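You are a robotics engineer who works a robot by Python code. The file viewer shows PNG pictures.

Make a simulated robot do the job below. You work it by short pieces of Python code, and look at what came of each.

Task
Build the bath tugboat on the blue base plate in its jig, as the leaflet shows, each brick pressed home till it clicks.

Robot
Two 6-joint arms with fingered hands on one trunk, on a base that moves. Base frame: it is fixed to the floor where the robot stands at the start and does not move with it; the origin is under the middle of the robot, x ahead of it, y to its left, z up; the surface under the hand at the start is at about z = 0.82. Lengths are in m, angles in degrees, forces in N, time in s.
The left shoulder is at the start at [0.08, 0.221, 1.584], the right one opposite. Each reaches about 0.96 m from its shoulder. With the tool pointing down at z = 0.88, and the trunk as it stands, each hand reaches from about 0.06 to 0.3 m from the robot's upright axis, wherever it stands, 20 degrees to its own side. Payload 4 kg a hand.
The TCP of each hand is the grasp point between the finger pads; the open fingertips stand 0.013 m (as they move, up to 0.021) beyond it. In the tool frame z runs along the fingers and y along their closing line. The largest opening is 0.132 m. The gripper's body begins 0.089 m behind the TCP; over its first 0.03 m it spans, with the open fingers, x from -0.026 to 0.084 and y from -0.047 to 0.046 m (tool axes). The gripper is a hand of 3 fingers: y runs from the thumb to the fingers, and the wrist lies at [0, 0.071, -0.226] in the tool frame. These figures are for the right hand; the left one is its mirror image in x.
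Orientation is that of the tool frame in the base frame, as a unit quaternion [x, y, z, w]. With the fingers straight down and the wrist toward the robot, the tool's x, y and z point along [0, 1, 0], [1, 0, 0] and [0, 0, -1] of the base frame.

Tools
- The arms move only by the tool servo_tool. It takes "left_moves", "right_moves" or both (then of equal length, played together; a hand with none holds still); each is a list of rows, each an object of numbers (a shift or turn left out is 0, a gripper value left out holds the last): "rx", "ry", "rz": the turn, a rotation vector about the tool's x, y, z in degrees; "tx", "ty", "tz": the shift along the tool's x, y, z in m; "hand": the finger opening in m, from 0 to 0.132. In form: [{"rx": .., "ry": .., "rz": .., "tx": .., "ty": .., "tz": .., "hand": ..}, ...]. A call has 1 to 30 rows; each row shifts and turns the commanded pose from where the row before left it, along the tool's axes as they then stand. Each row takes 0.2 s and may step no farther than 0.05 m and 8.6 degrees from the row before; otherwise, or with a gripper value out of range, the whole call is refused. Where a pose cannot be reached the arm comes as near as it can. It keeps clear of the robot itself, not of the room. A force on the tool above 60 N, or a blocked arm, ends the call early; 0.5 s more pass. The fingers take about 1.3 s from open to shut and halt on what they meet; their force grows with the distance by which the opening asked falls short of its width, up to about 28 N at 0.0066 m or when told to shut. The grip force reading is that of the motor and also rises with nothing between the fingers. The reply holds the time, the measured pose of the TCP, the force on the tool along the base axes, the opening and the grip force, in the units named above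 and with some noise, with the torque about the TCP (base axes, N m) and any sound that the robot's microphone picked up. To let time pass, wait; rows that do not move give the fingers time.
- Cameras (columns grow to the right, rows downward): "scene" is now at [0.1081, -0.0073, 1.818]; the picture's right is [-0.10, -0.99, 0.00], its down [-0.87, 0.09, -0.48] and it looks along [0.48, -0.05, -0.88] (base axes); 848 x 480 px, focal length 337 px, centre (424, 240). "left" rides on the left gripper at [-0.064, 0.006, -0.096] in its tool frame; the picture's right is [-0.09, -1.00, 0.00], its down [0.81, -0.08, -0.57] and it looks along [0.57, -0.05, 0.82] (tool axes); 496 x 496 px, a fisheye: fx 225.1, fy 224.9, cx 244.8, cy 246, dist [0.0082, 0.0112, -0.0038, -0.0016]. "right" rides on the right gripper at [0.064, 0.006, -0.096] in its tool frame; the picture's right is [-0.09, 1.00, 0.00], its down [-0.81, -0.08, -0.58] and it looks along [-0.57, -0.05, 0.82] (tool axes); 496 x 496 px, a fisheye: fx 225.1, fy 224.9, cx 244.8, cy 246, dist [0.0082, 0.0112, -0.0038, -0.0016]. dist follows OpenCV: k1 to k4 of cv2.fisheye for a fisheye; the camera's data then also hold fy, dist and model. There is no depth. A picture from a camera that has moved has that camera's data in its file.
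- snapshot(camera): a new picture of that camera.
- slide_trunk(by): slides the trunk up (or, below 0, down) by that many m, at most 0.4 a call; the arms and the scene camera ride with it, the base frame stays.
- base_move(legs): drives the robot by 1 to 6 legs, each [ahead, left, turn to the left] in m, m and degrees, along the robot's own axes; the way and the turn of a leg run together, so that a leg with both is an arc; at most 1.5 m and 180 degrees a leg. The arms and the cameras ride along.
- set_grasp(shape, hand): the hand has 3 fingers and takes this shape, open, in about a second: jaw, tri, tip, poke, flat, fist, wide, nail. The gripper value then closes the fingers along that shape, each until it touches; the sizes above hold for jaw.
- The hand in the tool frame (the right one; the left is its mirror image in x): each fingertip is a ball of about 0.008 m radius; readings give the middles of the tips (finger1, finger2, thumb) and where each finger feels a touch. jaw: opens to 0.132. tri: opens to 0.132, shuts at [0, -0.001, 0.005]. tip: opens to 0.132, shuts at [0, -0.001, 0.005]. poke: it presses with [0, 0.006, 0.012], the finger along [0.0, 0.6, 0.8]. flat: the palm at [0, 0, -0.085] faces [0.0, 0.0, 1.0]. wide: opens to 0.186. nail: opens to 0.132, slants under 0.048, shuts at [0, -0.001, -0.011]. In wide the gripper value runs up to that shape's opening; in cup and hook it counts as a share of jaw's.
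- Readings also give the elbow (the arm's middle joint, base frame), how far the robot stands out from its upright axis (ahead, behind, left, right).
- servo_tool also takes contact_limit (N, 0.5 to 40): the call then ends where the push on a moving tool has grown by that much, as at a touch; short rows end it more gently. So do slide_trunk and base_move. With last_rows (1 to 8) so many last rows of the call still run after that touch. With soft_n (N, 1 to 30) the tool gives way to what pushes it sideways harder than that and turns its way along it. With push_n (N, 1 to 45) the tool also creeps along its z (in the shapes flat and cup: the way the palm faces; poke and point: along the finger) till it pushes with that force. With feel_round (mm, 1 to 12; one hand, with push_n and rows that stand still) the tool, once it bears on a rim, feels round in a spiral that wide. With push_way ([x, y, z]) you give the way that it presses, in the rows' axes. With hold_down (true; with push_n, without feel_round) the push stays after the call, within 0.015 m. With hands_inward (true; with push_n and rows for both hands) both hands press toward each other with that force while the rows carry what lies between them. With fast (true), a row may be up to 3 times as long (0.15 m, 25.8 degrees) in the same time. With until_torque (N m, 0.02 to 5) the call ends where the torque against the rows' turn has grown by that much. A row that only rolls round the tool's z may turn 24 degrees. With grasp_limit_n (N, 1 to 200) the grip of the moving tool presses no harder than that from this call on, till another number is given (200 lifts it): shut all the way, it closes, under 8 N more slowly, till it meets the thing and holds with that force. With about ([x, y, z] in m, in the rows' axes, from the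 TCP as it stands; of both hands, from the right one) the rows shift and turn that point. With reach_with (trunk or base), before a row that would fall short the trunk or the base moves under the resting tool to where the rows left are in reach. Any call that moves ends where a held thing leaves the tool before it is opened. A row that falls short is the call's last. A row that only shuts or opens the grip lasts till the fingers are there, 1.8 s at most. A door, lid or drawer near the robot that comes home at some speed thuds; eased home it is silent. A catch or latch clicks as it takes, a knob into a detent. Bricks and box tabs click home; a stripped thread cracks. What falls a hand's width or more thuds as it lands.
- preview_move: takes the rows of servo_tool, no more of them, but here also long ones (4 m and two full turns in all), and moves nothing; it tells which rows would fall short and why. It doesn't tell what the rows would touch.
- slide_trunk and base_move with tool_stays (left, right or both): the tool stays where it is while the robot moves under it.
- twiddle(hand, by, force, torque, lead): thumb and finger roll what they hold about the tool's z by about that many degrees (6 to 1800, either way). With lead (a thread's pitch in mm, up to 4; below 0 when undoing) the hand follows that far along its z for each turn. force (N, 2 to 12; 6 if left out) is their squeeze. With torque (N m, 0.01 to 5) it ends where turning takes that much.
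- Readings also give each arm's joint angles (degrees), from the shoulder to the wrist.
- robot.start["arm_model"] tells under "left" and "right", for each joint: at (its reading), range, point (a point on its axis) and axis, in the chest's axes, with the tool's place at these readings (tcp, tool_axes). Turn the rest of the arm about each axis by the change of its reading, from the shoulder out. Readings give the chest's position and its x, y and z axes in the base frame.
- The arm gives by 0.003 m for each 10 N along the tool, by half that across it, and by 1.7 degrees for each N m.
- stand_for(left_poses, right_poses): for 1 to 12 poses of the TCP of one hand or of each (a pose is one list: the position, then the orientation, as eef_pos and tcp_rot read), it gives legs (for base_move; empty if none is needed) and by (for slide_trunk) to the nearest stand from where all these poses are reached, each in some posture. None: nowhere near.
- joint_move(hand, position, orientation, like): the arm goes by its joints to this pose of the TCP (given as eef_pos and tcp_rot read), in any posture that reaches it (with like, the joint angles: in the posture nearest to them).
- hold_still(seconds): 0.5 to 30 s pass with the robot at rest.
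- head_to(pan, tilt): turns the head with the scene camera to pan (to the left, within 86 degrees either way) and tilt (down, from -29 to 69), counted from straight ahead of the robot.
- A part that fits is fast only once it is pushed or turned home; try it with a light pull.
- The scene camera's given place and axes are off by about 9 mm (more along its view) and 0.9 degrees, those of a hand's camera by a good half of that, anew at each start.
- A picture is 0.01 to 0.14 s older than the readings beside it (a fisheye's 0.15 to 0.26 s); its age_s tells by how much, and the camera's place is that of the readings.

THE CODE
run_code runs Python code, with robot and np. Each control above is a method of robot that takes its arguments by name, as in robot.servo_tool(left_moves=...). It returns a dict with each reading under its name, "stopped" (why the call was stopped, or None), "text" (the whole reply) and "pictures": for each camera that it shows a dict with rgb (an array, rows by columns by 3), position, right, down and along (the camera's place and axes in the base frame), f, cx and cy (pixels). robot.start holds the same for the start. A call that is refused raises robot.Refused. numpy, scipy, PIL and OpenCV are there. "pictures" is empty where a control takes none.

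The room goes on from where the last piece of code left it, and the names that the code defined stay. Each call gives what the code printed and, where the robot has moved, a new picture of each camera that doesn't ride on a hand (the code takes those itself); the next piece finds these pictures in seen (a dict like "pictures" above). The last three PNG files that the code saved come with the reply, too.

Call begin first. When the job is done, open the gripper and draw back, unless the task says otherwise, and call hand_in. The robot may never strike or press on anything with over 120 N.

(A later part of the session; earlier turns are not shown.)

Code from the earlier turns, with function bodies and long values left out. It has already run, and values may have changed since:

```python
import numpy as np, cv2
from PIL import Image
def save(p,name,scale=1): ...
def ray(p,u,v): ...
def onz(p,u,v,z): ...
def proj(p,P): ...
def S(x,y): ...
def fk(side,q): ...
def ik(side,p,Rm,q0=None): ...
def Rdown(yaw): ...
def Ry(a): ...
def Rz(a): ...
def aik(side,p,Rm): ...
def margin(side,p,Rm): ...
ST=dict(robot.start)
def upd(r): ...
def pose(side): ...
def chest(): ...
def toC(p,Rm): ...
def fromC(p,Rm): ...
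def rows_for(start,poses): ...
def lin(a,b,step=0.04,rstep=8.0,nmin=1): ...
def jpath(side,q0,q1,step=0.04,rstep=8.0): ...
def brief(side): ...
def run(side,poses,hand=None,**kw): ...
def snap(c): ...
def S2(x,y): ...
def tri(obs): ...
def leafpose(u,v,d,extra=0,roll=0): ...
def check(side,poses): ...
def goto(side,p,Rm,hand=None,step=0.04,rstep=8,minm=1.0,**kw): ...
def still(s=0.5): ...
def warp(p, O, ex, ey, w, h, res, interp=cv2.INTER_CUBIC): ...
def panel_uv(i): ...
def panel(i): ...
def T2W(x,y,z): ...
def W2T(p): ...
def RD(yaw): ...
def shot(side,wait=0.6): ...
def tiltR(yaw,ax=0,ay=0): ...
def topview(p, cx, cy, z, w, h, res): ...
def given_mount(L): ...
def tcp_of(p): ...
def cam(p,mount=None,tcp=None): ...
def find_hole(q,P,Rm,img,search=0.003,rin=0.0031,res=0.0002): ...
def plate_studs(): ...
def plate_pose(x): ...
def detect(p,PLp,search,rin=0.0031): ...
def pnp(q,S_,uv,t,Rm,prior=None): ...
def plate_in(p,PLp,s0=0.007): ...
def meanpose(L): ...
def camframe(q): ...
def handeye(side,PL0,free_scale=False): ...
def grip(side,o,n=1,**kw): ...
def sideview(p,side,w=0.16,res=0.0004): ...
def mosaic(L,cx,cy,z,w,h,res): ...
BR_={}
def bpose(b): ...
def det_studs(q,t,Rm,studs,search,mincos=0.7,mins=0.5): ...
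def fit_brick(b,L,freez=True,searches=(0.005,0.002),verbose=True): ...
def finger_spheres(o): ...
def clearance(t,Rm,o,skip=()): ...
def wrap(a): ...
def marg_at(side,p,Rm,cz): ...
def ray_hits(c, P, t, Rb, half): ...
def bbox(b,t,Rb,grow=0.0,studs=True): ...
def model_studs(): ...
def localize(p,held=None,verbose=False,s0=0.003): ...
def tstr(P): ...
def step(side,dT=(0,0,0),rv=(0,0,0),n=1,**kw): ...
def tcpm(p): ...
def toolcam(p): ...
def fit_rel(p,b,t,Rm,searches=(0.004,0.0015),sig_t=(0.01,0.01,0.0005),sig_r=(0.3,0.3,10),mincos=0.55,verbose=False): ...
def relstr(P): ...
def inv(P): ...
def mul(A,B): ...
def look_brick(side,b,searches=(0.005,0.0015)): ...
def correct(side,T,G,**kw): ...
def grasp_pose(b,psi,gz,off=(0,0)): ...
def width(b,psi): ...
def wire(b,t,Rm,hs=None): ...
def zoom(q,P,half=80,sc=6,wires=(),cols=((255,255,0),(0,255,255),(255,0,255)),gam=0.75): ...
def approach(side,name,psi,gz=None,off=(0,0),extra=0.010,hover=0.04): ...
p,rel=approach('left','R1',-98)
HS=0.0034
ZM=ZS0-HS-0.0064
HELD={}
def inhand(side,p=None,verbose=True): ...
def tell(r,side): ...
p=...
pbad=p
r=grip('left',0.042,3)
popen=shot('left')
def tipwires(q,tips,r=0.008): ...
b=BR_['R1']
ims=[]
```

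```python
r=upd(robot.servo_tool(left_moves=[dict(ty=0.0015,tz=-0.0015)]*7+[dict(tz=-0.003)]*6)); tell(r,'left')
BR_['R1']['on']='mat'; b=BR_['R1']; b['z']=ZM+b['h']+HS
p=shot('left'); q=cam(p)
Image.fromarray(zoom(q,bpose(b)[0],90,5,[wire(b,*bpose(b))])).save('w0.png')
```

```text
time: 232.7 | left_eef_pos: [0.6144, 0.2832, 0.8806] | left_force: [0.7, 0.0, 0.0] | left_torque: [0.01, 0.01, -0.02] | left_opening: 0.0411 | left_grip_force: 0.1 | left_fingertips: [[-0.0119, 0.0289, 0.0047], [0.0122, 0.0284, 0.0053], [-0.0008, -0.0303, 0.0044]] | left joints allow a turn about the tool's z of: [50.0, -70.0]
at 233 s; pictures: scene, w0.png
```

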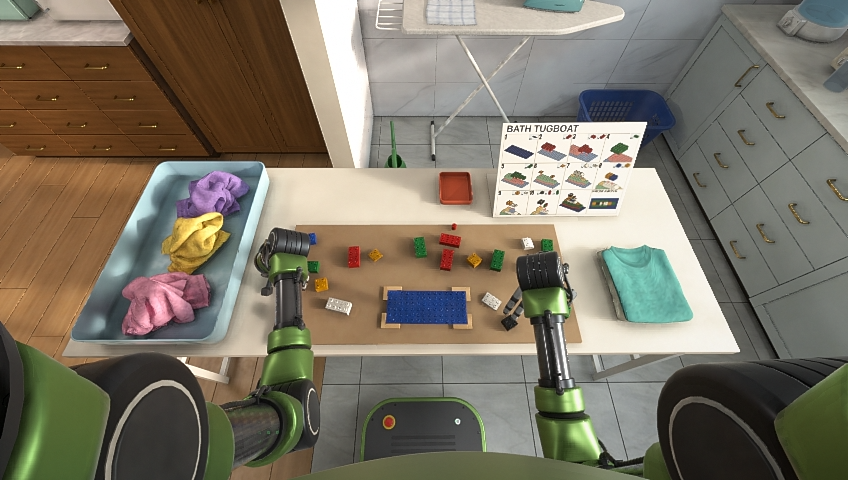

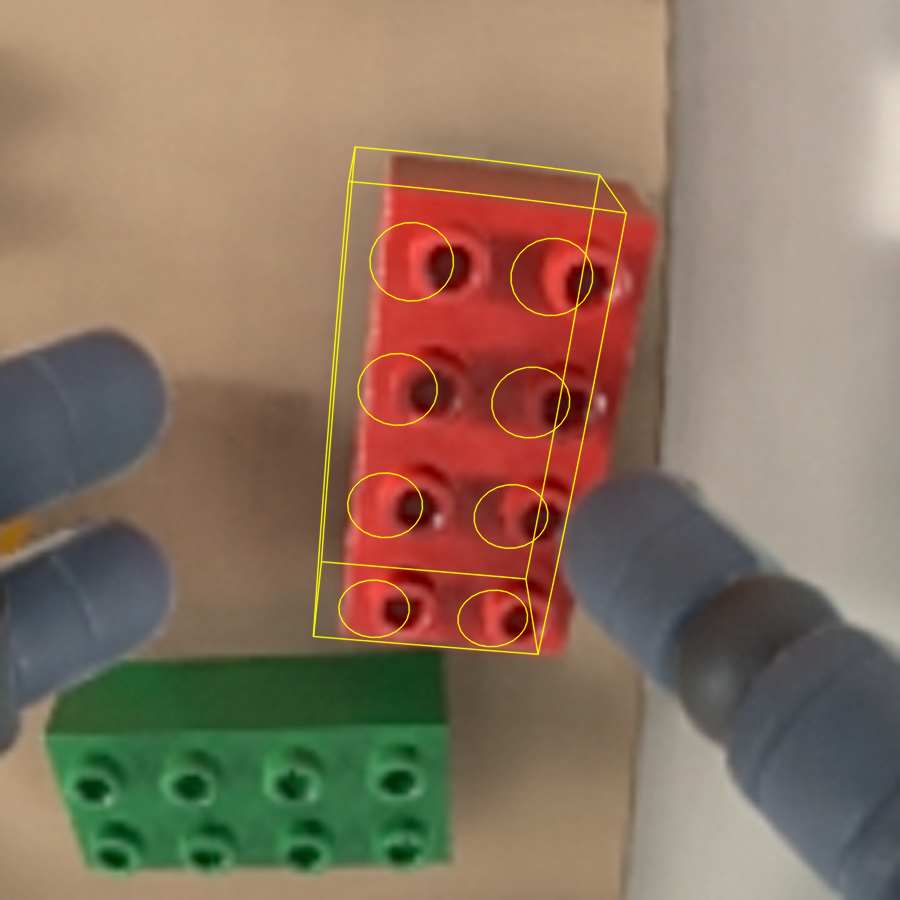

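```python
p,T,rel=look_brick('left',BR_['R1'],searches=(0.007,0.002))
step('left',(0,0,0.03)); goto('left',T2W(0.07,0.2,0.90),RD(-110),hand=0.02); goto('left',T2W(0.07,0.2,0.856),RD(-110))
def mforce(side,s=0.6):
    r=still(s); return np.array(r.get(side+'_mean force',r[side+'_force']),float),r
for k in range(14):
    step('left',(0,0,-0.0012)); F,r=mforce('left')
    print('z %.4f'%ST['left_eef_pos'][2],F,r.get('left_touch'),ST['left_fingertips'])
    if F[2]>7: break
step('left',(0,0,0.04),n=3); print(r['text'])
```

```text
studs 8 res 0.10 in tool mm [  1.59 -14.85  25.15] yaw 0.85 tilt(x,y) [-0.07 -0.29]
z 0.8533 [ 0.18 -0.15 -0.18] None [[-0.0123, 0.0173, 0.0046], [0.0121, 0.0174, 0.0054], [-0.0003, -0.0187, 0.0034]]
z 0.8517 [ 0.04 -0.17  0.  ] None [[-0.0123, 0.0173, 0.0046], [0.0121, 0.0174, 0.0054], [-0.0003, -0.0187, 0.0034]]
z 0.8513 [ 0.06 -0.07  0.04] None [[-0.0123, 0.0173, 0.0046], [0.0121, 0.0174, 0.0054], [-0.0003, -0.0187, 0.0034]]
z 0.8501 [-0.06  0.18 -0.02] None [[-0.0123, 0.0173, 0.0046], [0.0121, 0.0174, 0.0054], [-0.0003, -0.0187, 0.0034]]
z 0.8490 [-0.09 -0.03  0.15] None [[-0.0123, 0.0173, 0.0046], [0.0121, 0.0174, 0.0054], [-0.0003, -0.0187, 0.0034]]
z 0.8485 [ 0.01 -0.05  0.1 ] None [[-0.0123, 0.0173, 0.0046], [0.0121, 0.0174, 0.0054], [-0.0003, -0.0187, 0.0034]]
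z 0.8471 [-0.36  0.21  1.21] None [[-0.0123, 0.0173, 0.0046], [0.0121, 0.0174, 0.0054], [-0.0003, -0.0187, 0.0034]]
z 0.8464 [-1.44 -0.67  4.06] None [[-0.0123, 0.0173, 0.0046], [0.0121, 0.0174, 0.0054], [-0.0003, -0.0187, 0.0034]]
z 0.8463 [-0.77 -0.59  5.08] None [[-0.0123, 0.0173, 0.0046], [0.0121, 0.0174, 0.0054], [-0.0003, -0.0187, 0.0034]]
z 0.8462 [-0.9  -0.88  9.59] [[-0.0113, 0.0176, 0.0143], [0.0119, 0.0167, 0.0141], [0.0002, -0.0194, 0.0133]] [[-0.0123, 0.0173, 0.0046], [0.0121, 0.0174, 0.0054], [-0.0003, -0.0187, 0.0034]]
time: 248.4
left_eef_pos: [0.6933, 0.1202, 0.8462]
left_tcp_rot: [1.0, -0.008, 0.0, 0.002]
left_force: [-0.8, -1.2, 9.7]
left_mean force: [-0.9, -0.88, 9.59]
left_torque: [-0.06, 0.03, 0.01]
left_opening: 0.0213
left_grip_force: 0.1
left_shape: jaw
left_fingertips: [[-0.0123, 0.0173, 0.0046], [0.0121, 0.0174, 0.0054], [-0.0003, -0.0187, 0.0034]]
left_touch: [[-0.0113, 0.0176, 0.0143], [0.0119, 0.0167, 0.0141], [0.0002, -0.0194, 0.0133]]
left_joint angles: [-13.8, 3.5, 0.0, 80.5, -40.0, -80.6, -91.9]
left_elbow: [0.3578, 0.0127, 1.1466]
right_eef_pos: [0.7742, -0.3265, 0.9623]
right_tcp_rot: [-0.568, 0.823, 0.0, -0.001]
right_force: [-0.3, 0.6, -0.5]
right_mean force: [0.27, -0.07, -0.12]
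right_torque: [0.06, 0.0, 0.0]
right_opening: 0.1317
right_grip_force: 0.0
right_shape: jaw
right_fingertips: [[0.0117, 0.074, 0.0054], [-0.012, 0.0745, 0.0047], [-0.0006, -0.0751, 0.004]]
right_joint angles: [-2.0, -15.5, 0.0, 118.5, -27.4, -73.5, -136.0]
right_elbow: [0.3952, -0.4298, 1.1435]
trunk travel left (down, up): [-0.77, 0.07]
robot x, y, heading: [0.2985, -0.2302, 19.9]
stands out: [0.532, 0.29, 0.307, 0.327]
chest position: [0.2997, -0.2282, 1.5171]
chest axes: [[0.937, 0.3492, -0.0006], [-0.3492, 0.937, 0.0005], [0.0007, -0.0003, 1.0]]
head pan, tilt: [0.1, 59.9]
at 249 s; pictures: scene
```

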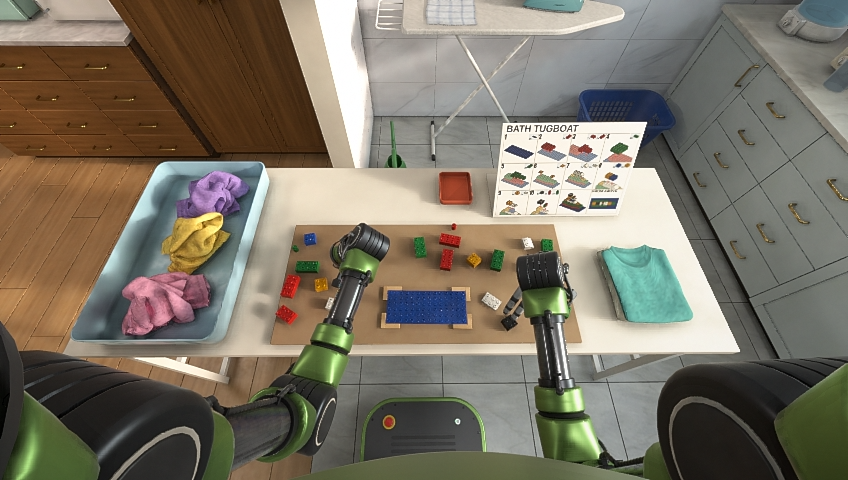

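```python
ZM=0.8330
p,rel=approach('left','R1',-98,gz=ZM+0.017)
HELD['left']=(BR_['R1'],rel); ims=[]
for o in (0.036,0.032,0.0285,0.025):
    r=grip('left',o,4,grasp_limit_n=200); print(o,ST['left_opening'],ST['left_grip_force'],ST['left_fingertips'],r.get('left_touch'),r.get('left_mean force'),ST['left_eef_pos'][2]); p=inhand('left')
    q=toolcam(p); ims.append(zoom(q,np.zeros(3),75,5,[wire(b,*HELD['left'][1]),tipwires(q,p['tips'])]))
Image.fromarray(np.vstack([np.hstack(ims[:2]),np.hstack(ims[2:])])).save('w0.png')
```

```text
clearance (np.float64(0.017434440010872212), 'Y1')
  studs 8 res 0.08 in tool mm [ 2.15  0.59 35.43] yaw 0.40 tilt(x,y) [-0.11 -0.12]
  studs 8 res 0.10 in tool mm [-0.13 -0.72 13.77] yaw -0.05 tilt(x,y) [-0.09 -0.15]
  studs 8 res 0.17 in tool mm [ 0.18 -0.42 -5.38] yaw -0.27 tilt(x,y) [-0.17 -0.15]
grasp error mm [ 0.2  -0.4   0.42] zseen 0.8559
0.036 0.0349 0.1 [[-0.0117, 0.0255, 0.0057], [0.0124, 0.0248, 0.0057], [-0.0003, -0.0274, 0.0043]] None [0.02, 0.03, 0.52] 0.8499
  studs 8 res 0.13 in tool mm [ 0.32 -0.15 -5.31] yaw -0.03 tilt(x,y) [-0.14 -0.09]
0.032 0.0318 0.1 [[-0.0121, 0.0239, 0.0049], [0.0125, 0.024, 0.0051], [-0.0006, -0.0252, 0.0041]] None [0.08, -0.03, 1.09] 0.8498
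  studs 8 res 0.12 in tool mm [ 0.42 -0.06 -5.18] yaw -0.07 tilt(x,y) [ 0.03 -0.11]
0.0285 0.0294 2.2 [[-0.0116, 0.022, 0.0053], [0.0125, 0.0224, 0.0057], [0.0, -0.0218, 0.0038]] None [-0.42, -0.9, 3.31] 0.8525
  studs 8 res 0.13 in tool mm [ 0.16 -0.24 -3.64] yaw -0.24 tilt(x,y) [0.09 0.06]
0.025 0.0266 6.9 [[-0.0121, 0.0204, 0.0049], [0.0124, 0.0202, 0.0049], [-0.0015, -0.0205, 0.0026]] None [-0.22, -1.5, 4.57] 0.8524
  studs 8 res 0.19 in tool mm [ 0.6   0.09 -3.23] yaw -1.18 tilt(x,y) [-0.26  0.14]
at 263 s; pictures: scene, w0.png
```

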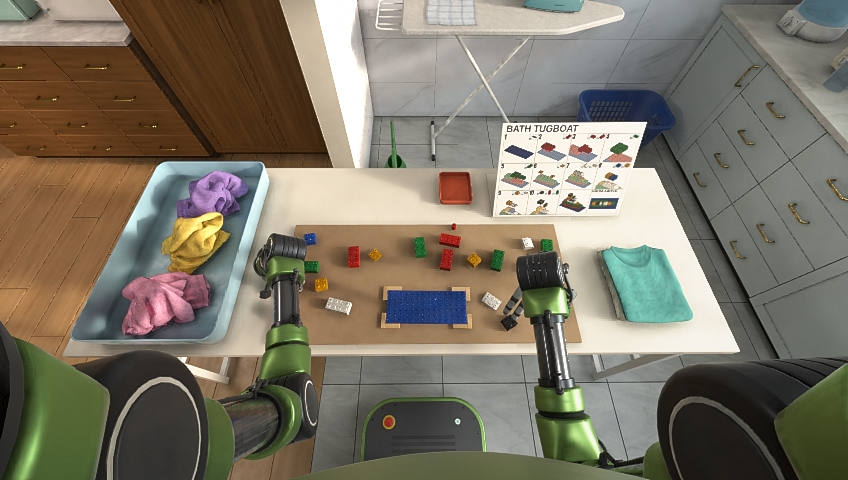

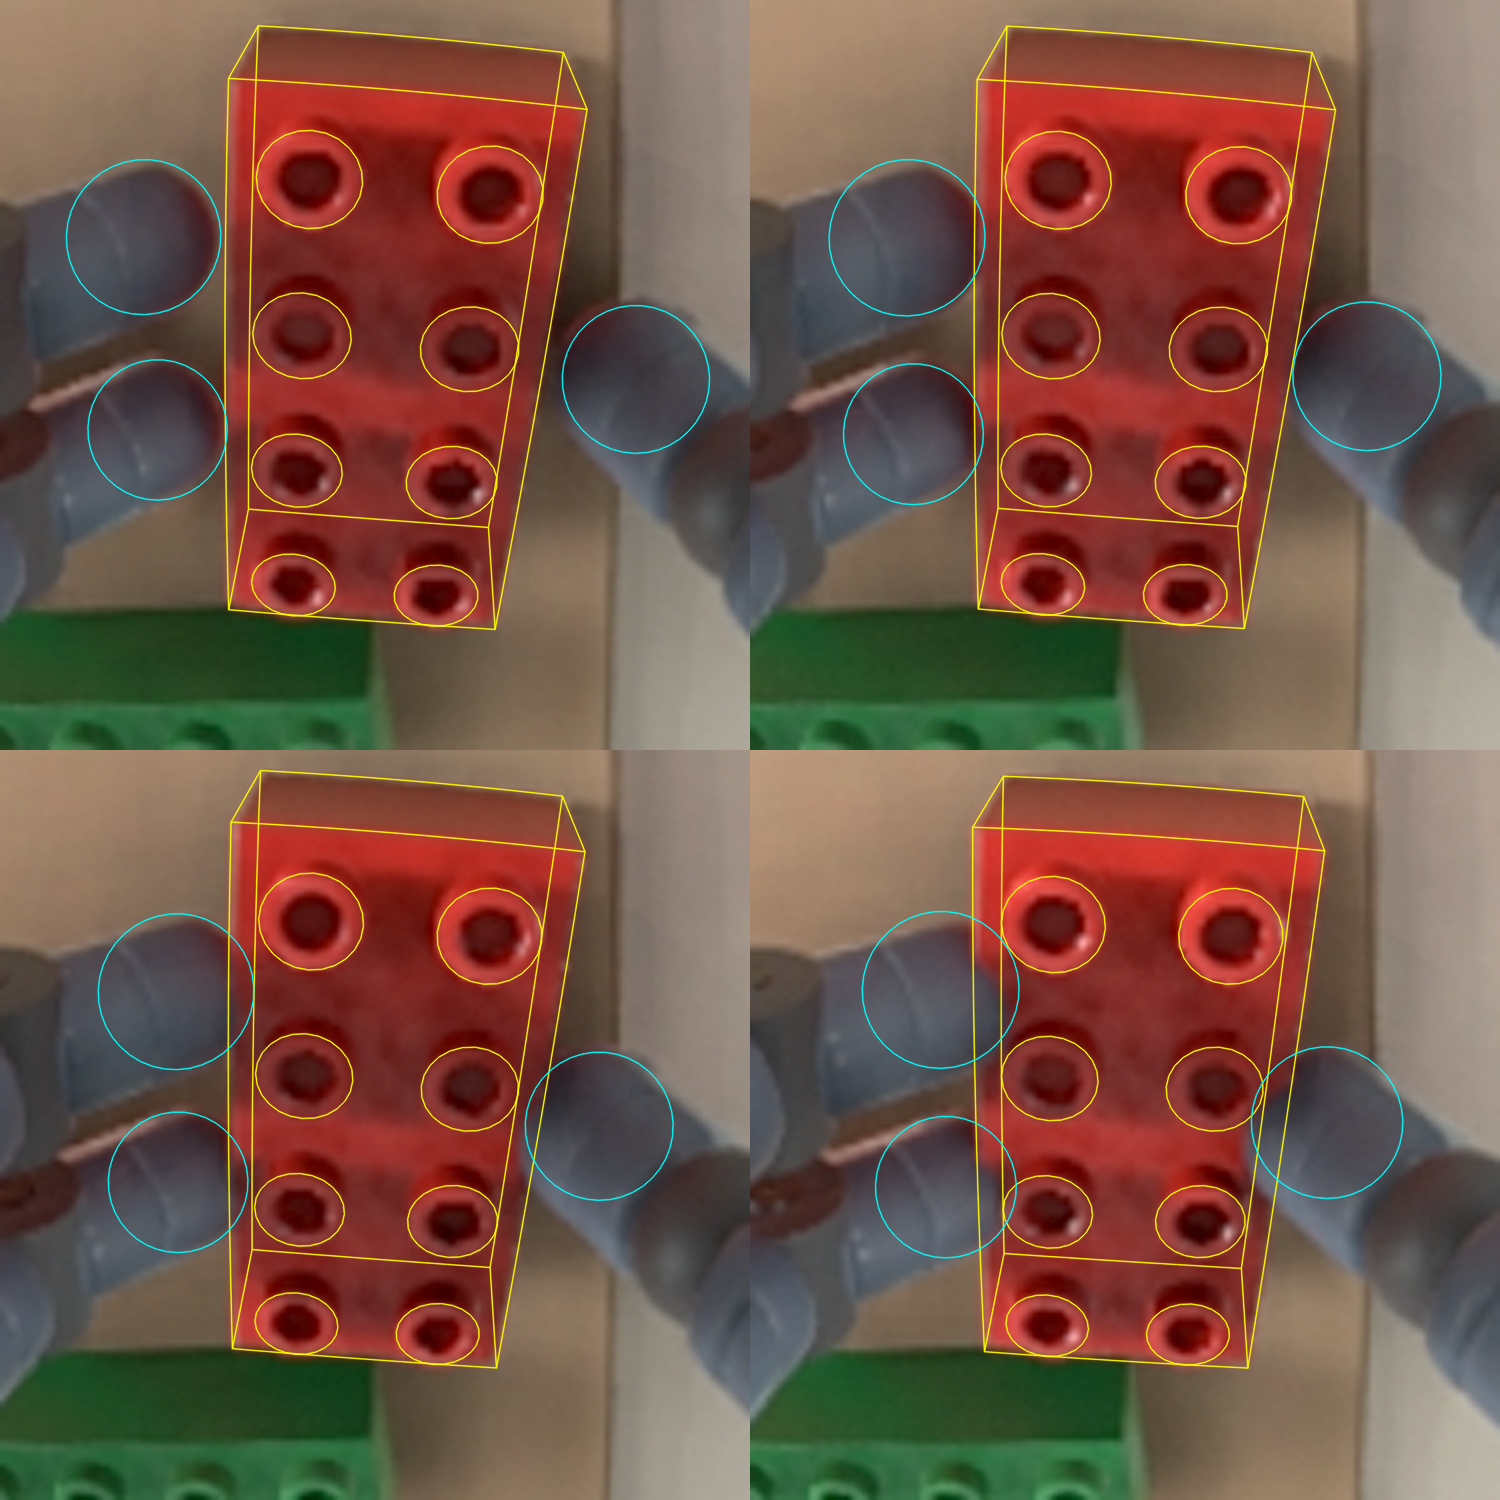

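```python
step('left',(0,0,0.012),n=3); BR_['R1']['on']='hand'
for k in range(4):
    still(1.5); p=inhand('left'); print(ST['time'],ST['left_opening'],ST['left_grip_force'],ST['left_fingertips'])
q=toolcam(p); Image.fromarray(zoom(q,np.zeros(3),80,6,[wire(b,*HELD['left'][1]),tipwires(q,p['tips'])])).save('w0.png')
```

```text
studs 8 res 0.17 in tool mm [-0.07  0.24 -2.47] yaw -0.92 tilt(x,y) [0.11 0.22]
266.1 0.0263 6.2 [[-0.0116, 0.0209, 0.0064], [0.0124, 0.0202, 0.0049], [-0.0002, -0.0209, 0.0027]]
  studs 8 res 0.14 in tool mm [ 0.26  0.17 -1.86] yaw -1.10 tilt(x,y) [1.07 0.83]
268.2 0.0246 0.3 [[-0.0134, 0.021, 0.005], [0.0125, 0.0199, 0.006], [-0.0001, -0.0205, 0.0043]]
  studs 8 res 0.14 in tool mm [ 0.3   0.17 -1.81] yaw -1.12 tilt(x,y) [1.13 0.99]
270.3 0.0246 0.7 [[-0.0134, 0.021, 0.005], [0.0125, 0.0199, 0.006], [-0.0001, -0.0205, 0.0043]]
  studs 8 res 0.12 in tool mm [ 0.26  0.19 -1.87] yaw -1.14 tilt(x,y) [1.16 1.08]
272.4 0.0246 1.5 [[-0.0134, 0.021, 0.005], [0.0125, 0.0199, 0.006], [-0.0001, -0.0205, 0.0043]]
at 272 s; pictures: scene, w0.png
```

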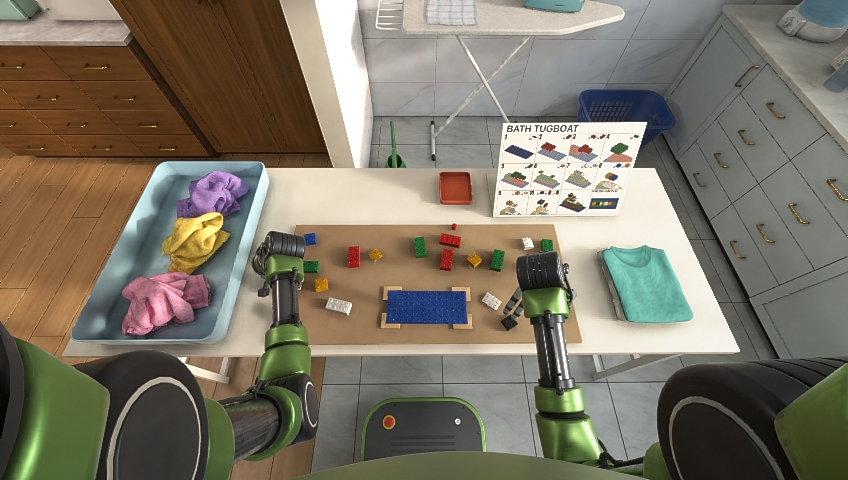

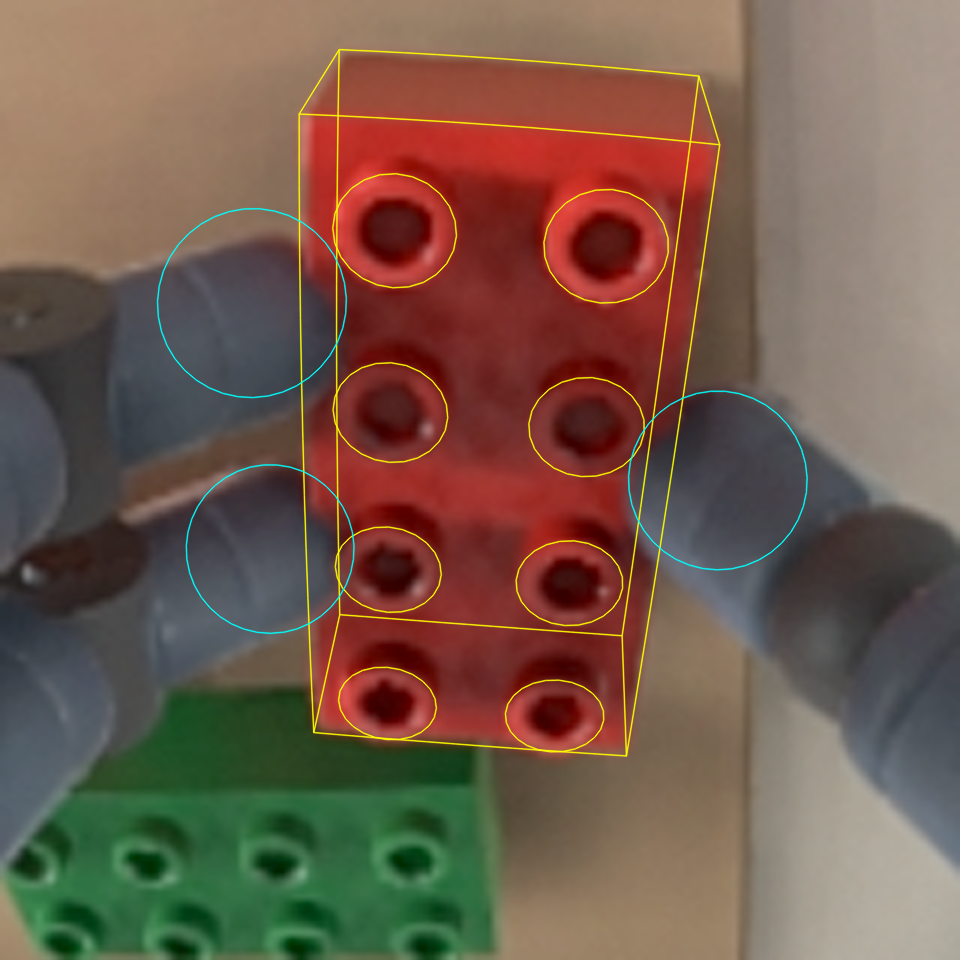

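```python
r=step('left',(0,0,-0.012),n=8,contact_limit=2); print(r['stopped'])
for k in range(9):
    F,r=mforce('left'); print('z %.4f'%ST['left_eef_pos'][2],F,ST['left_opening'],ST['left_grip_force'],r.get('left_touch'),ST['left_fingertips']); p=inhand('left')
    if F[2]>14 or HELD['left'][1][0][2]<-0.0065: break
    step('left',(0,0,-0.0012))
q=toolcam(p); Image.fromarray(zoom(q,np.zeros(3),80,6,[wire(b,*HELD['left'][1]),tipwires(q,p['tips'])])).save('w0.png')
step('left',(0,0,0.012),n=4); p=inhand('left'); brief('left')
```

```text
STOPPED stopped in row 8 (left hand): the force on the tool changed by as much as was asked; the commanded pose now lies on the row's line, as far along as the tool got
stopped in row 8 (left hand): the force on the tool changed by as much as was asked; the commanded pose now lies on the row's line, as far along as the tool got
z 0.8606 [-0.36 -1.7   9.47] 0.0255 2.0 None [[-0.0118, 0.0205, 0.0053], [0.0116, 0.02, 0.0051], [0.0001, -0.0201, 0.0031]]
fit_rel: none seen
z 0.8602 [-0.83 -2.45 11.59] 0.0241 6.6 None [[-0.0129, 0.0175, 0.0037], [0.0117, 0.0184, 0.0036], [-0.0002, -0.0163, 0.0017]]
  studs 3 res 0.14 in tool mm [-0.25 -1.04  3.17] yaw -1.55 tilt(x,y) [1.14 2.81]
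z 0.8602 [-1.16 -1.91 14.03] 0.0226 2.3 [None, None, [0.0004, -0.0154, 0.0111]] [[-0.0123, 0.017, 0.0037], [0.0125, 0.0166, 0.0039], [-0.0003, -0.0165, 0.0021]]
  studs 8 res 0.30 in tool mm [-0.14 -1.36  3.7 ] yaw -0.12 tilt(x,y) [-0.05  0.04]
STOPPED stopped in row 4 (left hand): the held thing left the tool; the commanded pose is now the measured one
fit_rel: none seen
left t 282.9 p [0.6156 0.2986 0.8659] yaw -79.8 z [ 0.004  0.    -1.   ] F [0.7, -0.4, 0.8] open 0.0255 grip 0.0 q [13.6, 2.8, 0.0, 84.7, -37.9, -72.7, -106.9] stopped None
at 283 s; pictures: scene, w0.png
```

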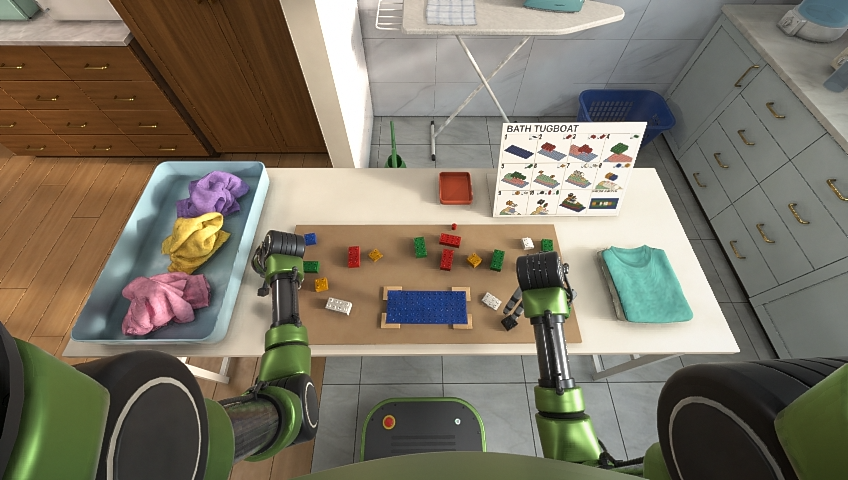

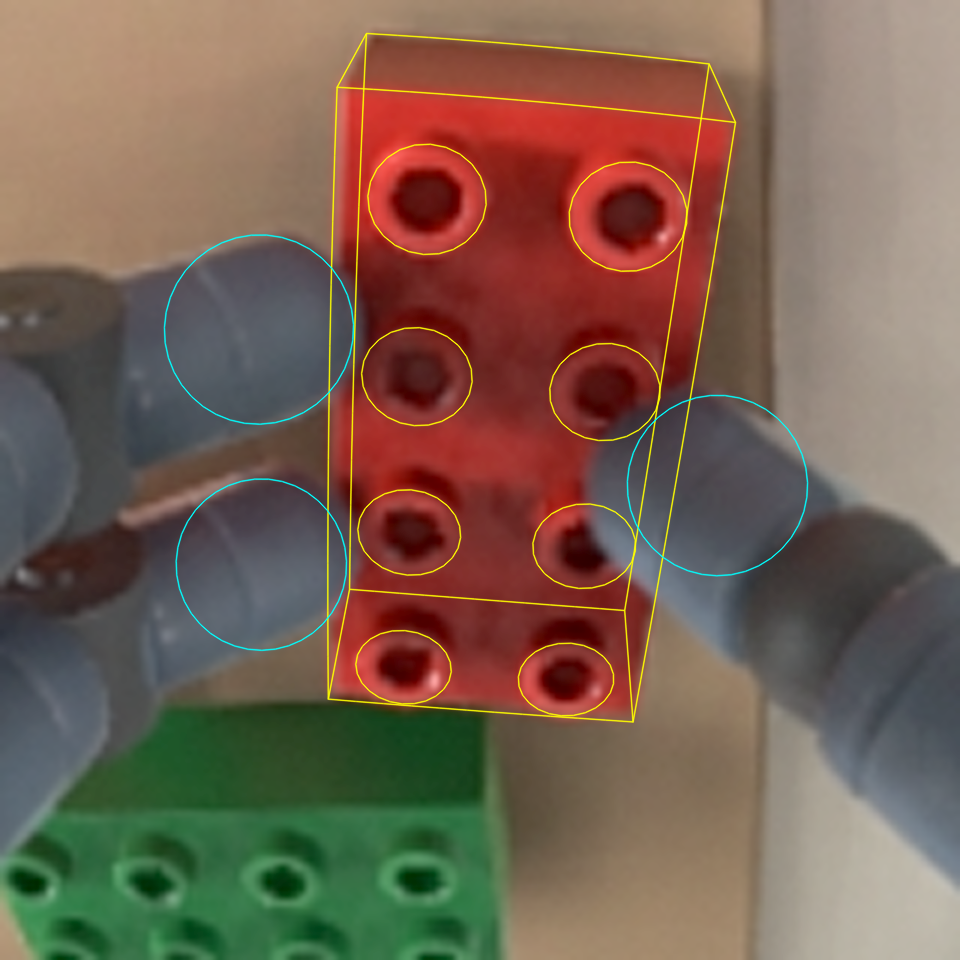

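```python
step('left',(0,0,0.02),n=2); BR_['R1']['on']='mat'
p,rel=approach('left','R1',-98,gz=ZM+0.0158)
HELD['left']=(BR_['R1'],rel); ims=[]
def rep(side,tag=''):
    F,r=mforce(side,1.0); print(tag,'z %.4f'%ST[side+'_eef_pos'][2],'F',F,'open',ST[side+'_opening'],'grip',ST[side+'_grip_force'],'tips',(np.array(ST[side+'_fingertips'])*1000).round(1).tolist(),'touch',r.get(side+'_touch')); return F
rep('left')
for o in (0.0355,0.032,0.0285):
    r=grip('left',o,2); rep('left',o); p=inhand('left')
step('left',(0,0,0.004),n=2)
for k in range(3): rep('left','air'); p=inhand('left')
q=toolcam(p); Image.fromarray(zoom(q,np.zeros(3),80,6,[wire(b,*HELD['left'][1]),tipwires(q,p['tips'])])).save('w0.png')
```

```text
clearance (np.float64(0.01703708806701001), 'Y1')
  studs 8 res 0.12 in tool mm [-0.65  0.98 33.28] yaw -0.22 tilt(x,y) [ 0.29 -0.03]
  studs 8 res 0.18 in tool mm [ 0.82 -1.27 12.47] yaw 0.42 tilt(x,y) [-0.34  0.07]
  studs 8 res 0.25 in tool mm [-0.93  0.62 -6.6 ] yaw -0.16 tilt(x,y) [0.2  0.03]
  studs 8 res 0.15 in tool mm [ 0.03 -0.34 -6.37] yaw -0.09 tilt(x,y) [0.18 0.01]
grasp error mm [ 0.01 -0.34  0.63] zseen 0.8555
 z 0.8486 F [-0.38  0.12  0.18] open 0.043 grip 0.1 tips [[-11.8, 28.8, 5.3], [11.6, 28.6, 4.7], [0.2, -29.0, 3.6]] touch None
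0.0355 z 0.8473 F [ 0.05 -0.33 -0.13] open 0.0342 grip 0.0 tips [[-12.3, 26.5, 4.1], [11.9, 24.8, 5.0], [-0.6, -25.7, 4.5]] touch None
  studs 8 res 0.19 in tool mm [ 0.16  0.6  -6.68] yaw -0.17 tilt(x,y) [-0.1   0.25]
0.032 z 0.8474 F [-0.09 -0.29  0.05] open 0.0317 grip 0.0 tips [[-11.7, 23.8, 5.2], [12.0, 24.0, 5.1], [0.1, -24.4, 4.6]] touch None
  studs 8 res 0.14 in tool mm [ 0.17  0.14 -6.7 ] yaw -0.12 tilt(x,y) [ 0.16 -0.05]
0.0285 z 0.8502 F [-0.54 -1.38  5.65] open 0.0288 grip 1.7 tips [[-11.8, 21.6, 5.0], [11.9, 20.6, 5.4], [0.7, -20.7, 3.0]] touch None
  studs 8 res 0.19 in tool mm [-0.35  0.22 -5.57] yaw -0.81 tilt(x,y) [ 0.11 -0.26]
air z 0.8554 F [-0.55 -0.27  3.02] open 0.0279 grip 0.5 tips [[-12.3, 22.7, 4.9], [12.3, 22.7, 4.3], [0.9, -22.7, 3.2]] touch None
  studs 8 res 0.18 in tool mm [ 0.23 -0.02 -0.97] yaw -0.82 tilt(x,y) [0.3 0.1]
air z 0.8554 F [-0.32 -0.06  2.79] open 0.0279 grip 0.9 tips [[-12.3, 22.7, 4.9], [12.3, 22.7, 4.3], [0.9, -22.7, 3.2]] touch None
  studs 8 res 0.19 in tool mm [ 0.41 -0.04 -0.66] yaw -0.83 tilt(x,y) [0.  0.2]
air z 0.8554 F [-0.61 -0.26  3.14] open 0.0279 grip 0.5 tips [[-12.3, 22.7, 4.9], [12.3, 22.7, 4.3], [0.9, -22.7, 3.2]] touch None
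  studs 8 res 0.17 in tool mm [ 0.52 -0.03 -0.48] yaw -0.83 tilt(x,y) [-0.12  0.22]
at 304 s; pictures: scene, w0.png
```

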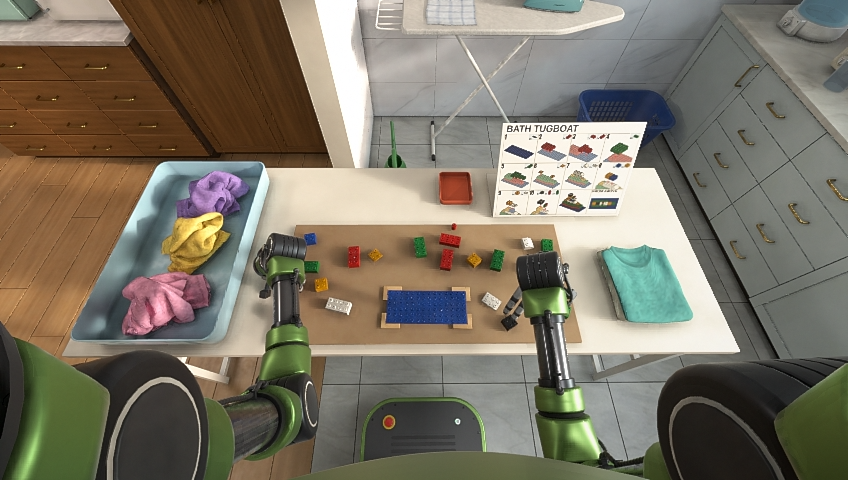

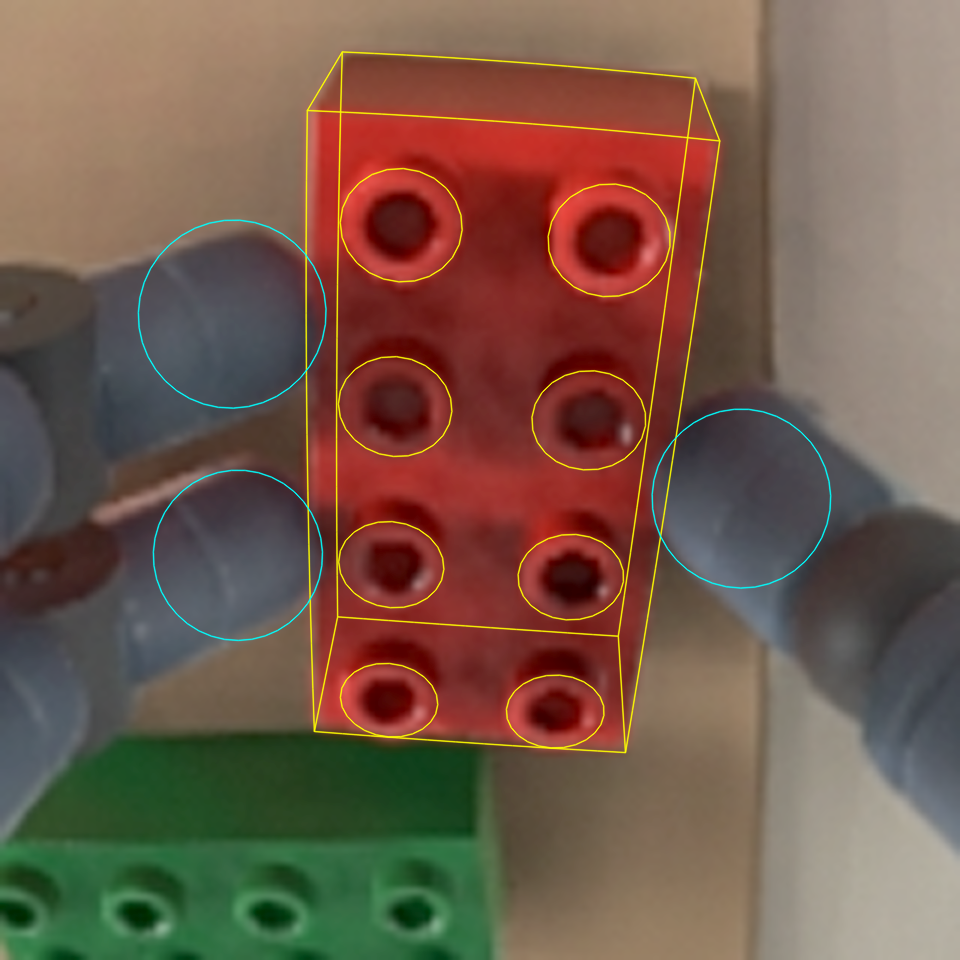

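```python
for k in range(8):
    r=still(0.5); p=snap('left'); p=dict(p,side='left',tcp=pose('left'),tips=np.array(ST['left_fingertips']))
    print(ST['time'],r['left_force'],r['left_mean force'],r['left_torque'],r['left_grip_force'],r['left_opening'],r.get('left_touch'),r['left_eef_pos'][2]); inhand('left',p)
print(r['text'])
```

```text
304.4 [-1.1, -0.7, 5.4] [-0.32, -0.55, 2.93] [-0.05, -0.02, 0.03] 0.8 0.0279 None 0.8554
  studs 8 res 0.17 in tool mm [ 0.54 -0.04 -0.43] yaw -0.83 tilt(x,y) [-0.17  0.18]
304.9 [-0.2, -0.5, 2.3] [-0.05, 0.17, 3.27] [0.02, 0.01, -0.02] 0.5 0.0279 None 0.8554
  studs 8 res 0.17 in tool mm [ 0.52 -0.03 -0.47] yaw -0.83 tilt(x,y) [-0.13  0.14]
305.4 [-0.6, -0.2, 3.4] [-0.07, 0.09, 3.18] [-0.01, 0.01, 0.0] 0.5 0.0279 None 0.8554
  studs 8 res 0.17 in tool mm [ 0.54 -0.04 -0.43] yaw -0.83 tilt(x,y) [-0.17  0.19]
305.9 [-0.7, -0.6, 4.1] [-0.74, -0.71, 2.74] [-0.01, -0.01, 0.03] 0.8 0.0279 None 0.8554
  studs 8 res 0.17 in tool mm [ 0.53 -0.03 -0.44] yaw -0.84 tilt(x,y) [-0.16  0.14]
306.5 [-1.3, -1.3, 4.6] [-0.36, -0.67, 3.08] [0.0, -0.02, 0.01] 0.6 0.0279 None 0.8554
  studs 8 res 0.17 in tool mm [ 0.55 -0.04 -0.42] yaw -0.82 tilt(x,y) [-0.19  0.19]
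307.0 [0.2, 0.6, 1.8] [-0.24, -0.4, 3.09] [-0.01, -0.03, 0.02] 0.7 0.0279 None 0.8554
  studs 8 res 0.18 in tool mm [ 0.53 -0.04 -0.47] yaw -0.82 tilt(x,y) [-0.13  0.16]
307.5 [-0.7, -0.2, 2.9] [-0.04, -0.48, 3.25] [-0.02, -0.02, 0.03] 1.0 0.0279 None 0.8554
  studs 8 res 0.17 in tool mm [ 0.54 -0.03 -0.44] yaw -0.82 tilt(x,y) [-0.17  0.12]
308.0 [-0.6, -0.5, 4.0] [0.45, -0.76, 3.08] [-0.03, -0.01, -0.01] 0.5 0.0279 None 0.8554
  studs 8 res 0.17 in tool mm [ 0.55 -0.04 -0.43] yaw -0.83 tilt(x,y) [-0.14  0.12]
time: 308.0
left_eef_pos: [0.614, 0.2976, 0.8554]
left_tcp_rot: [0.996, 0.087, 0.002, 0.0]
left_force: [-0.6, -0.5, 4.0]
left_mean force: [0.45, -0.76, 3.08]
left_torque: [-0.03, -0.01, -0.01]
left_opening: 0.0279
left_grip_force: 0.5
left_shape: jaw
left_fingertips: [[-0.0123, 0.0227, 0.0049], [0.0123, 0.0227, 0.0043], [0.0009, -0.0227, 0.0032]]
left_joint angles: [13.7, 3.0, 0.0, 82.6, -38.2, -71.2, -105.8]
left_elbow: [0.3453, 0.0359, 1.1447]
right_eef_pos: [0.7754, -0.3268, 0.9607]
right_tcp_rot: [-0.568, 0.823, 0.0, -0.001]
right_force: [0.0, 0.1, -0.2]
right_mean force: [-0.01, 0.37, -0.01]
right_torque: [0.0, -0.01, 0.01]
right_opening: 0.1317
right_grip_force: 0.0
right_shape: jaw
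right_fingertips: [[0.0117, 0.074, 0.0054], [-0.012, 0.0745, 0.0047], [-0.0006, -0.0751, 0.004]]
right_joint angles: [-2.0, -15.6, 0.0, 118.6, -27.4, -73.5, -136.0]
right_elbow: [0.3928, -0.4355, 1.1467]
trunk travel left (down, up): [-0.77, 0.07]
robot x, y, heading: [0.2985, -0.2302, 19.9]
stands out: [0.519, 0.29, 0.449, 0.327]
chest position: [0.3001, -0.2282, 1.5172]
chest axes: [[0.937, 0.3492, -0.0012], [-0.3492, 0.937, 0.0], [0.0011, 0.0004, 1.0]]
head pan, tilt: [0.1, 59.9]
at 308 s; pictures: scene
```

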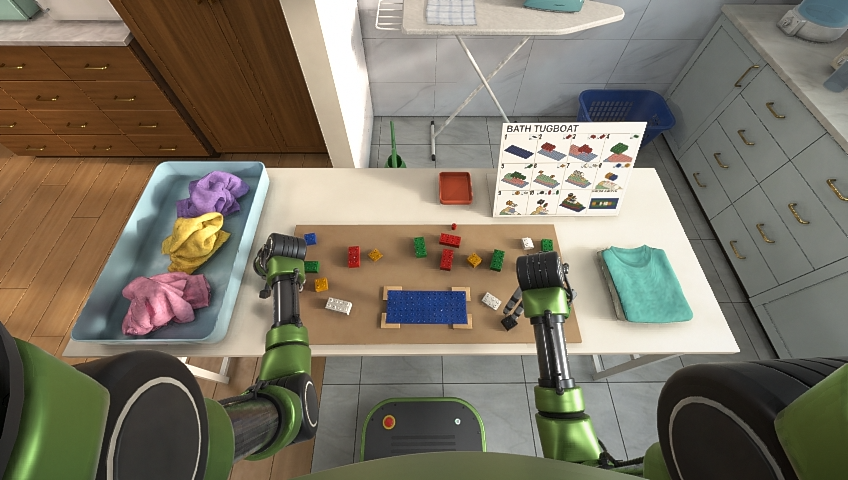

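```python
grip('left',0.042,2); step('left',(0,0,0.015),n=2)
p,rel=approach('left','R1',-98,gz=ZM+0.0175)
HELD['left']=(BR_['R1'],rel)
r=upd(robot.servo_tool(left_moves=[dict(hand=0.0),dict(tz=-0.004),dict(tz=-0.004)],grasp_limit_n=200)); tell(r,'left')
for k in range(3): rep('left','air'); p=inhand('left')
print([still(0.5)['left_force'] for k in range(5)])
q=toolcam(p); Image.fromarray(zoom(q,np.zeros(3),80,6,[wire(b,*HELD['left'][1]),tipwires(q,p['tips'])])).save('w0.png')
```

```text
clearance (np.float64(0.016962257971370798), 'Y1')
  studs 8 res 0.07 in tool mm [-0.97 -0.51 35.56] yaw -0.19 tilt(x,y) [-0.44  0.04]
  studs 8 res 0.13 in tool mm [ 0.08  0.39 15.13] yaw -0.26 tilt(x,y) [0.1  0.11]
  studs 8 res 0.16 in tool mm [ 0.63  0.21 -5.22] yaw 0.10 tilt(x,y) [-0.07 -0.39]
grasp error mm [0.64 0.24 0.08] zseen 0.8556
time: 317.1 | left_eef_pos: [0.615, 0.2966, 0.8613] | left_force: [1.0, -0.8, 1.1] | left_torque: [0.02, 0.1, -0.01] | left_opening: 0.0182 | left_grip_force: 19.0 | left_fingertips: [[-0.0118, 0.0119, 0.0026], [0.0117, 0.0105, 0.0031], [-0.0002, -0.0103, -0.0001]] | left joints allow a turn about the tool's z of: [50.0, -80.0]
air z 0.8600 F [ 0.15 -1.7   3.01] open 0.0003 grip 25.7 tips [[-11.5, 4.4, 5.7], [12.4, 4.3, 4.6], [0.6, -3.9, 2.9]] touch None
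fit_rel: none seen
air z 0.8569 F [ 0.07 -0.12 -0.15] open 0.0003 grip 27.9 tips [[-12.0, -3.5, 2.0], [12.2, -3.8, 2.0], [0.2, 5.6, -1.4]] touch None
fit_rel: none seen
air z 0.8569 F [-0.15  0.1   0.23] open 0.0003 grip 28.2 tips [[-12.0, -3.5, 2.0], [12.2, -3.8, 2.0], [0.3, 5.1, -0.7]] touch None
  studs 1 res 0.00 in tool mm [ 1.4   1.6  -5.25] yaw 0.18 tilt(x,y) [-0.09 -0.4 ]
[[0.8, 0.5, 0.5], [0.6, -0.2, 0.0], [-0.3, -1.5, 0.1], [-0.3, -0.4, -1.0], [-0.3, 0.3, 0.6]]
at 326 s; pictures: scene, w0.png
```

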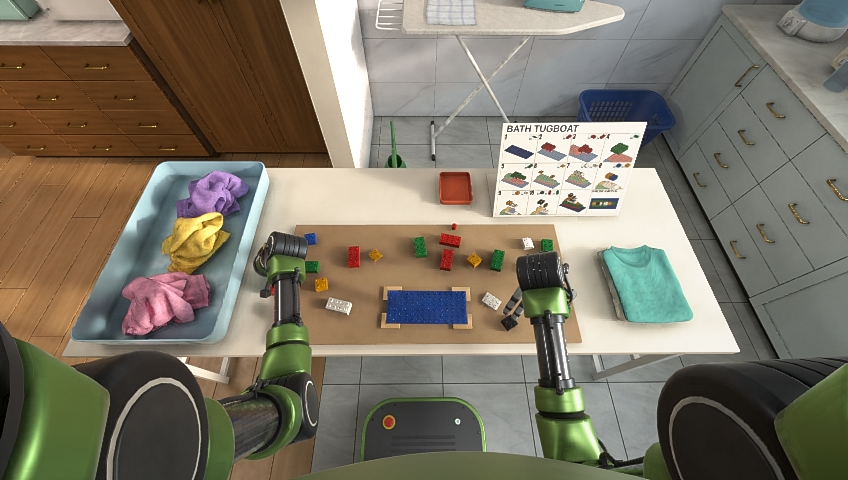

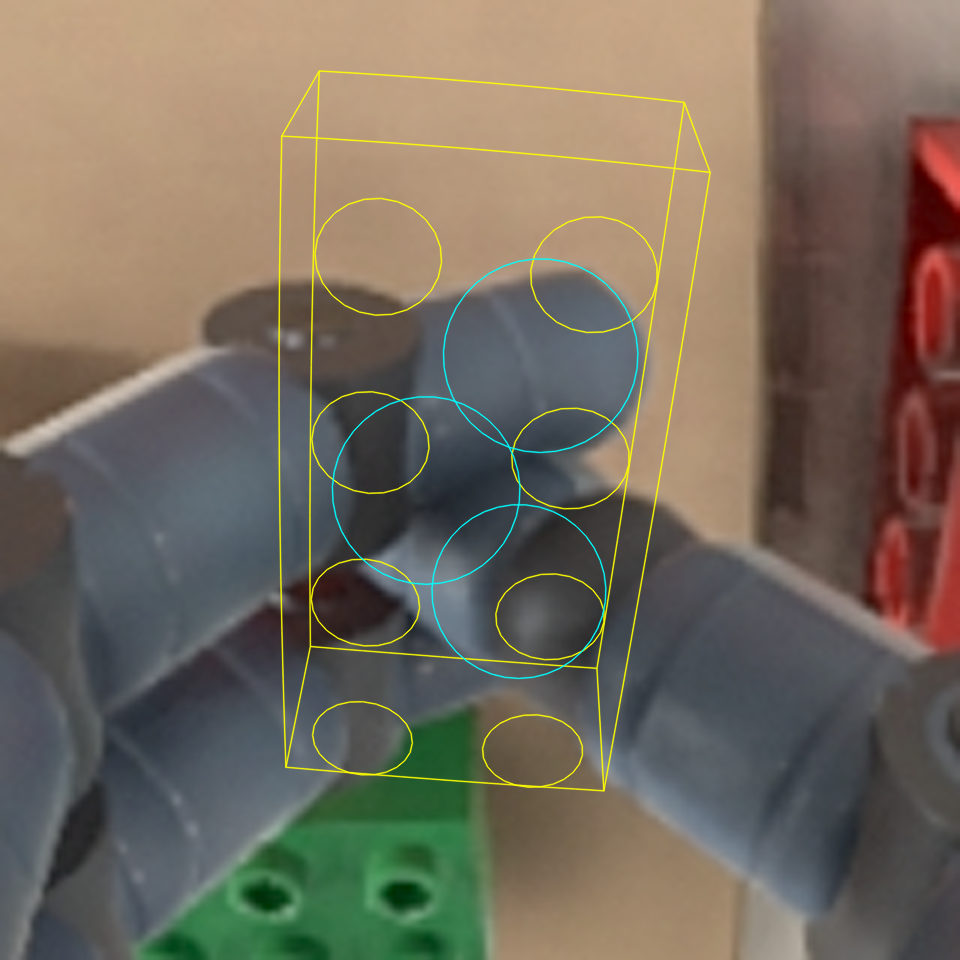

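```python
print(ST['text'])
step('left',(0,0,0.05),n=3); grip('left',0.07,1,grasp_limit_n=10); HELD.pop('left',None)
pa=shot('left'); save(pa,'l.png',2)
```

```text
time: 325.6
left_eef_pos: [0.6133, 0.2994, 0.8569]
left_tcp_rot: [0.995, 0.097, -0.001, -0.003]
left_force: [-0.3, 0.3, 0.6]
left_mean force: [0.31, 0.22, 0.02]
left_torque: [0.01, 0.0, -0.02]
left_opening: 0.0003
left_grip_force: 28.2
left_shape: jaw
left_fingertips: [[-0.012, -0.0035, 0.002], [0.0122, -0.0038, 0.002], [0.0003, 0.0051, -0.0007]]
left_joint angles: [13.3, 3.1, 0.0, 82.7, -38.9, -72.3, -104.9]
left_elbow: [0.3488, 0.0379, 1.1461]
right_eef_pos: [0.775, -0.3263, 0.9598]
right_tcp_rot: [-0.568, 0.823, 0.0, -0.001]
right_force: [-0.6, 0.4, -0.4]
right_mean force: [0.02, -0.14, -0.17]
right_torque: [0.01, -0.02, 0.02]
right_opening: 0.1317
right_grip_force: 0.0
right_shape: jaw
right_fingertips: [[0.0117, 0.074, 0.0054], [-0.012, 0.0745, 0.0047], [-0.0006, -0.0751, 0.004]]
right_joint angles: [-2.0, -15.6, 0.0, 118.6, -27.4, -73.5, -136.0]
right_elbow: [0.3928, -0.4355, 1.1467]
trunk travel left (down, up): [-0.77, 0.07]
robot x, y, heading: [0.2985, -0.2302, 19.9]
stands out: [0.52, 0.29, 0.432, 0.327]
chest position: [0.3012, -0.2279, 1.5177]
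chest axes: [[0.937, 0.3492, -0.0015], [-0.3492, 0.937, -0.0002], [0.0013, 0.0007, 1.0]]
head pan, tilt: [0.1, 59.9]
STOPPED stopped in row 2 (left hand): the held thing left the tool; the commanded pose is now the measured one
at 330 s; pictures: scene, l.png
```

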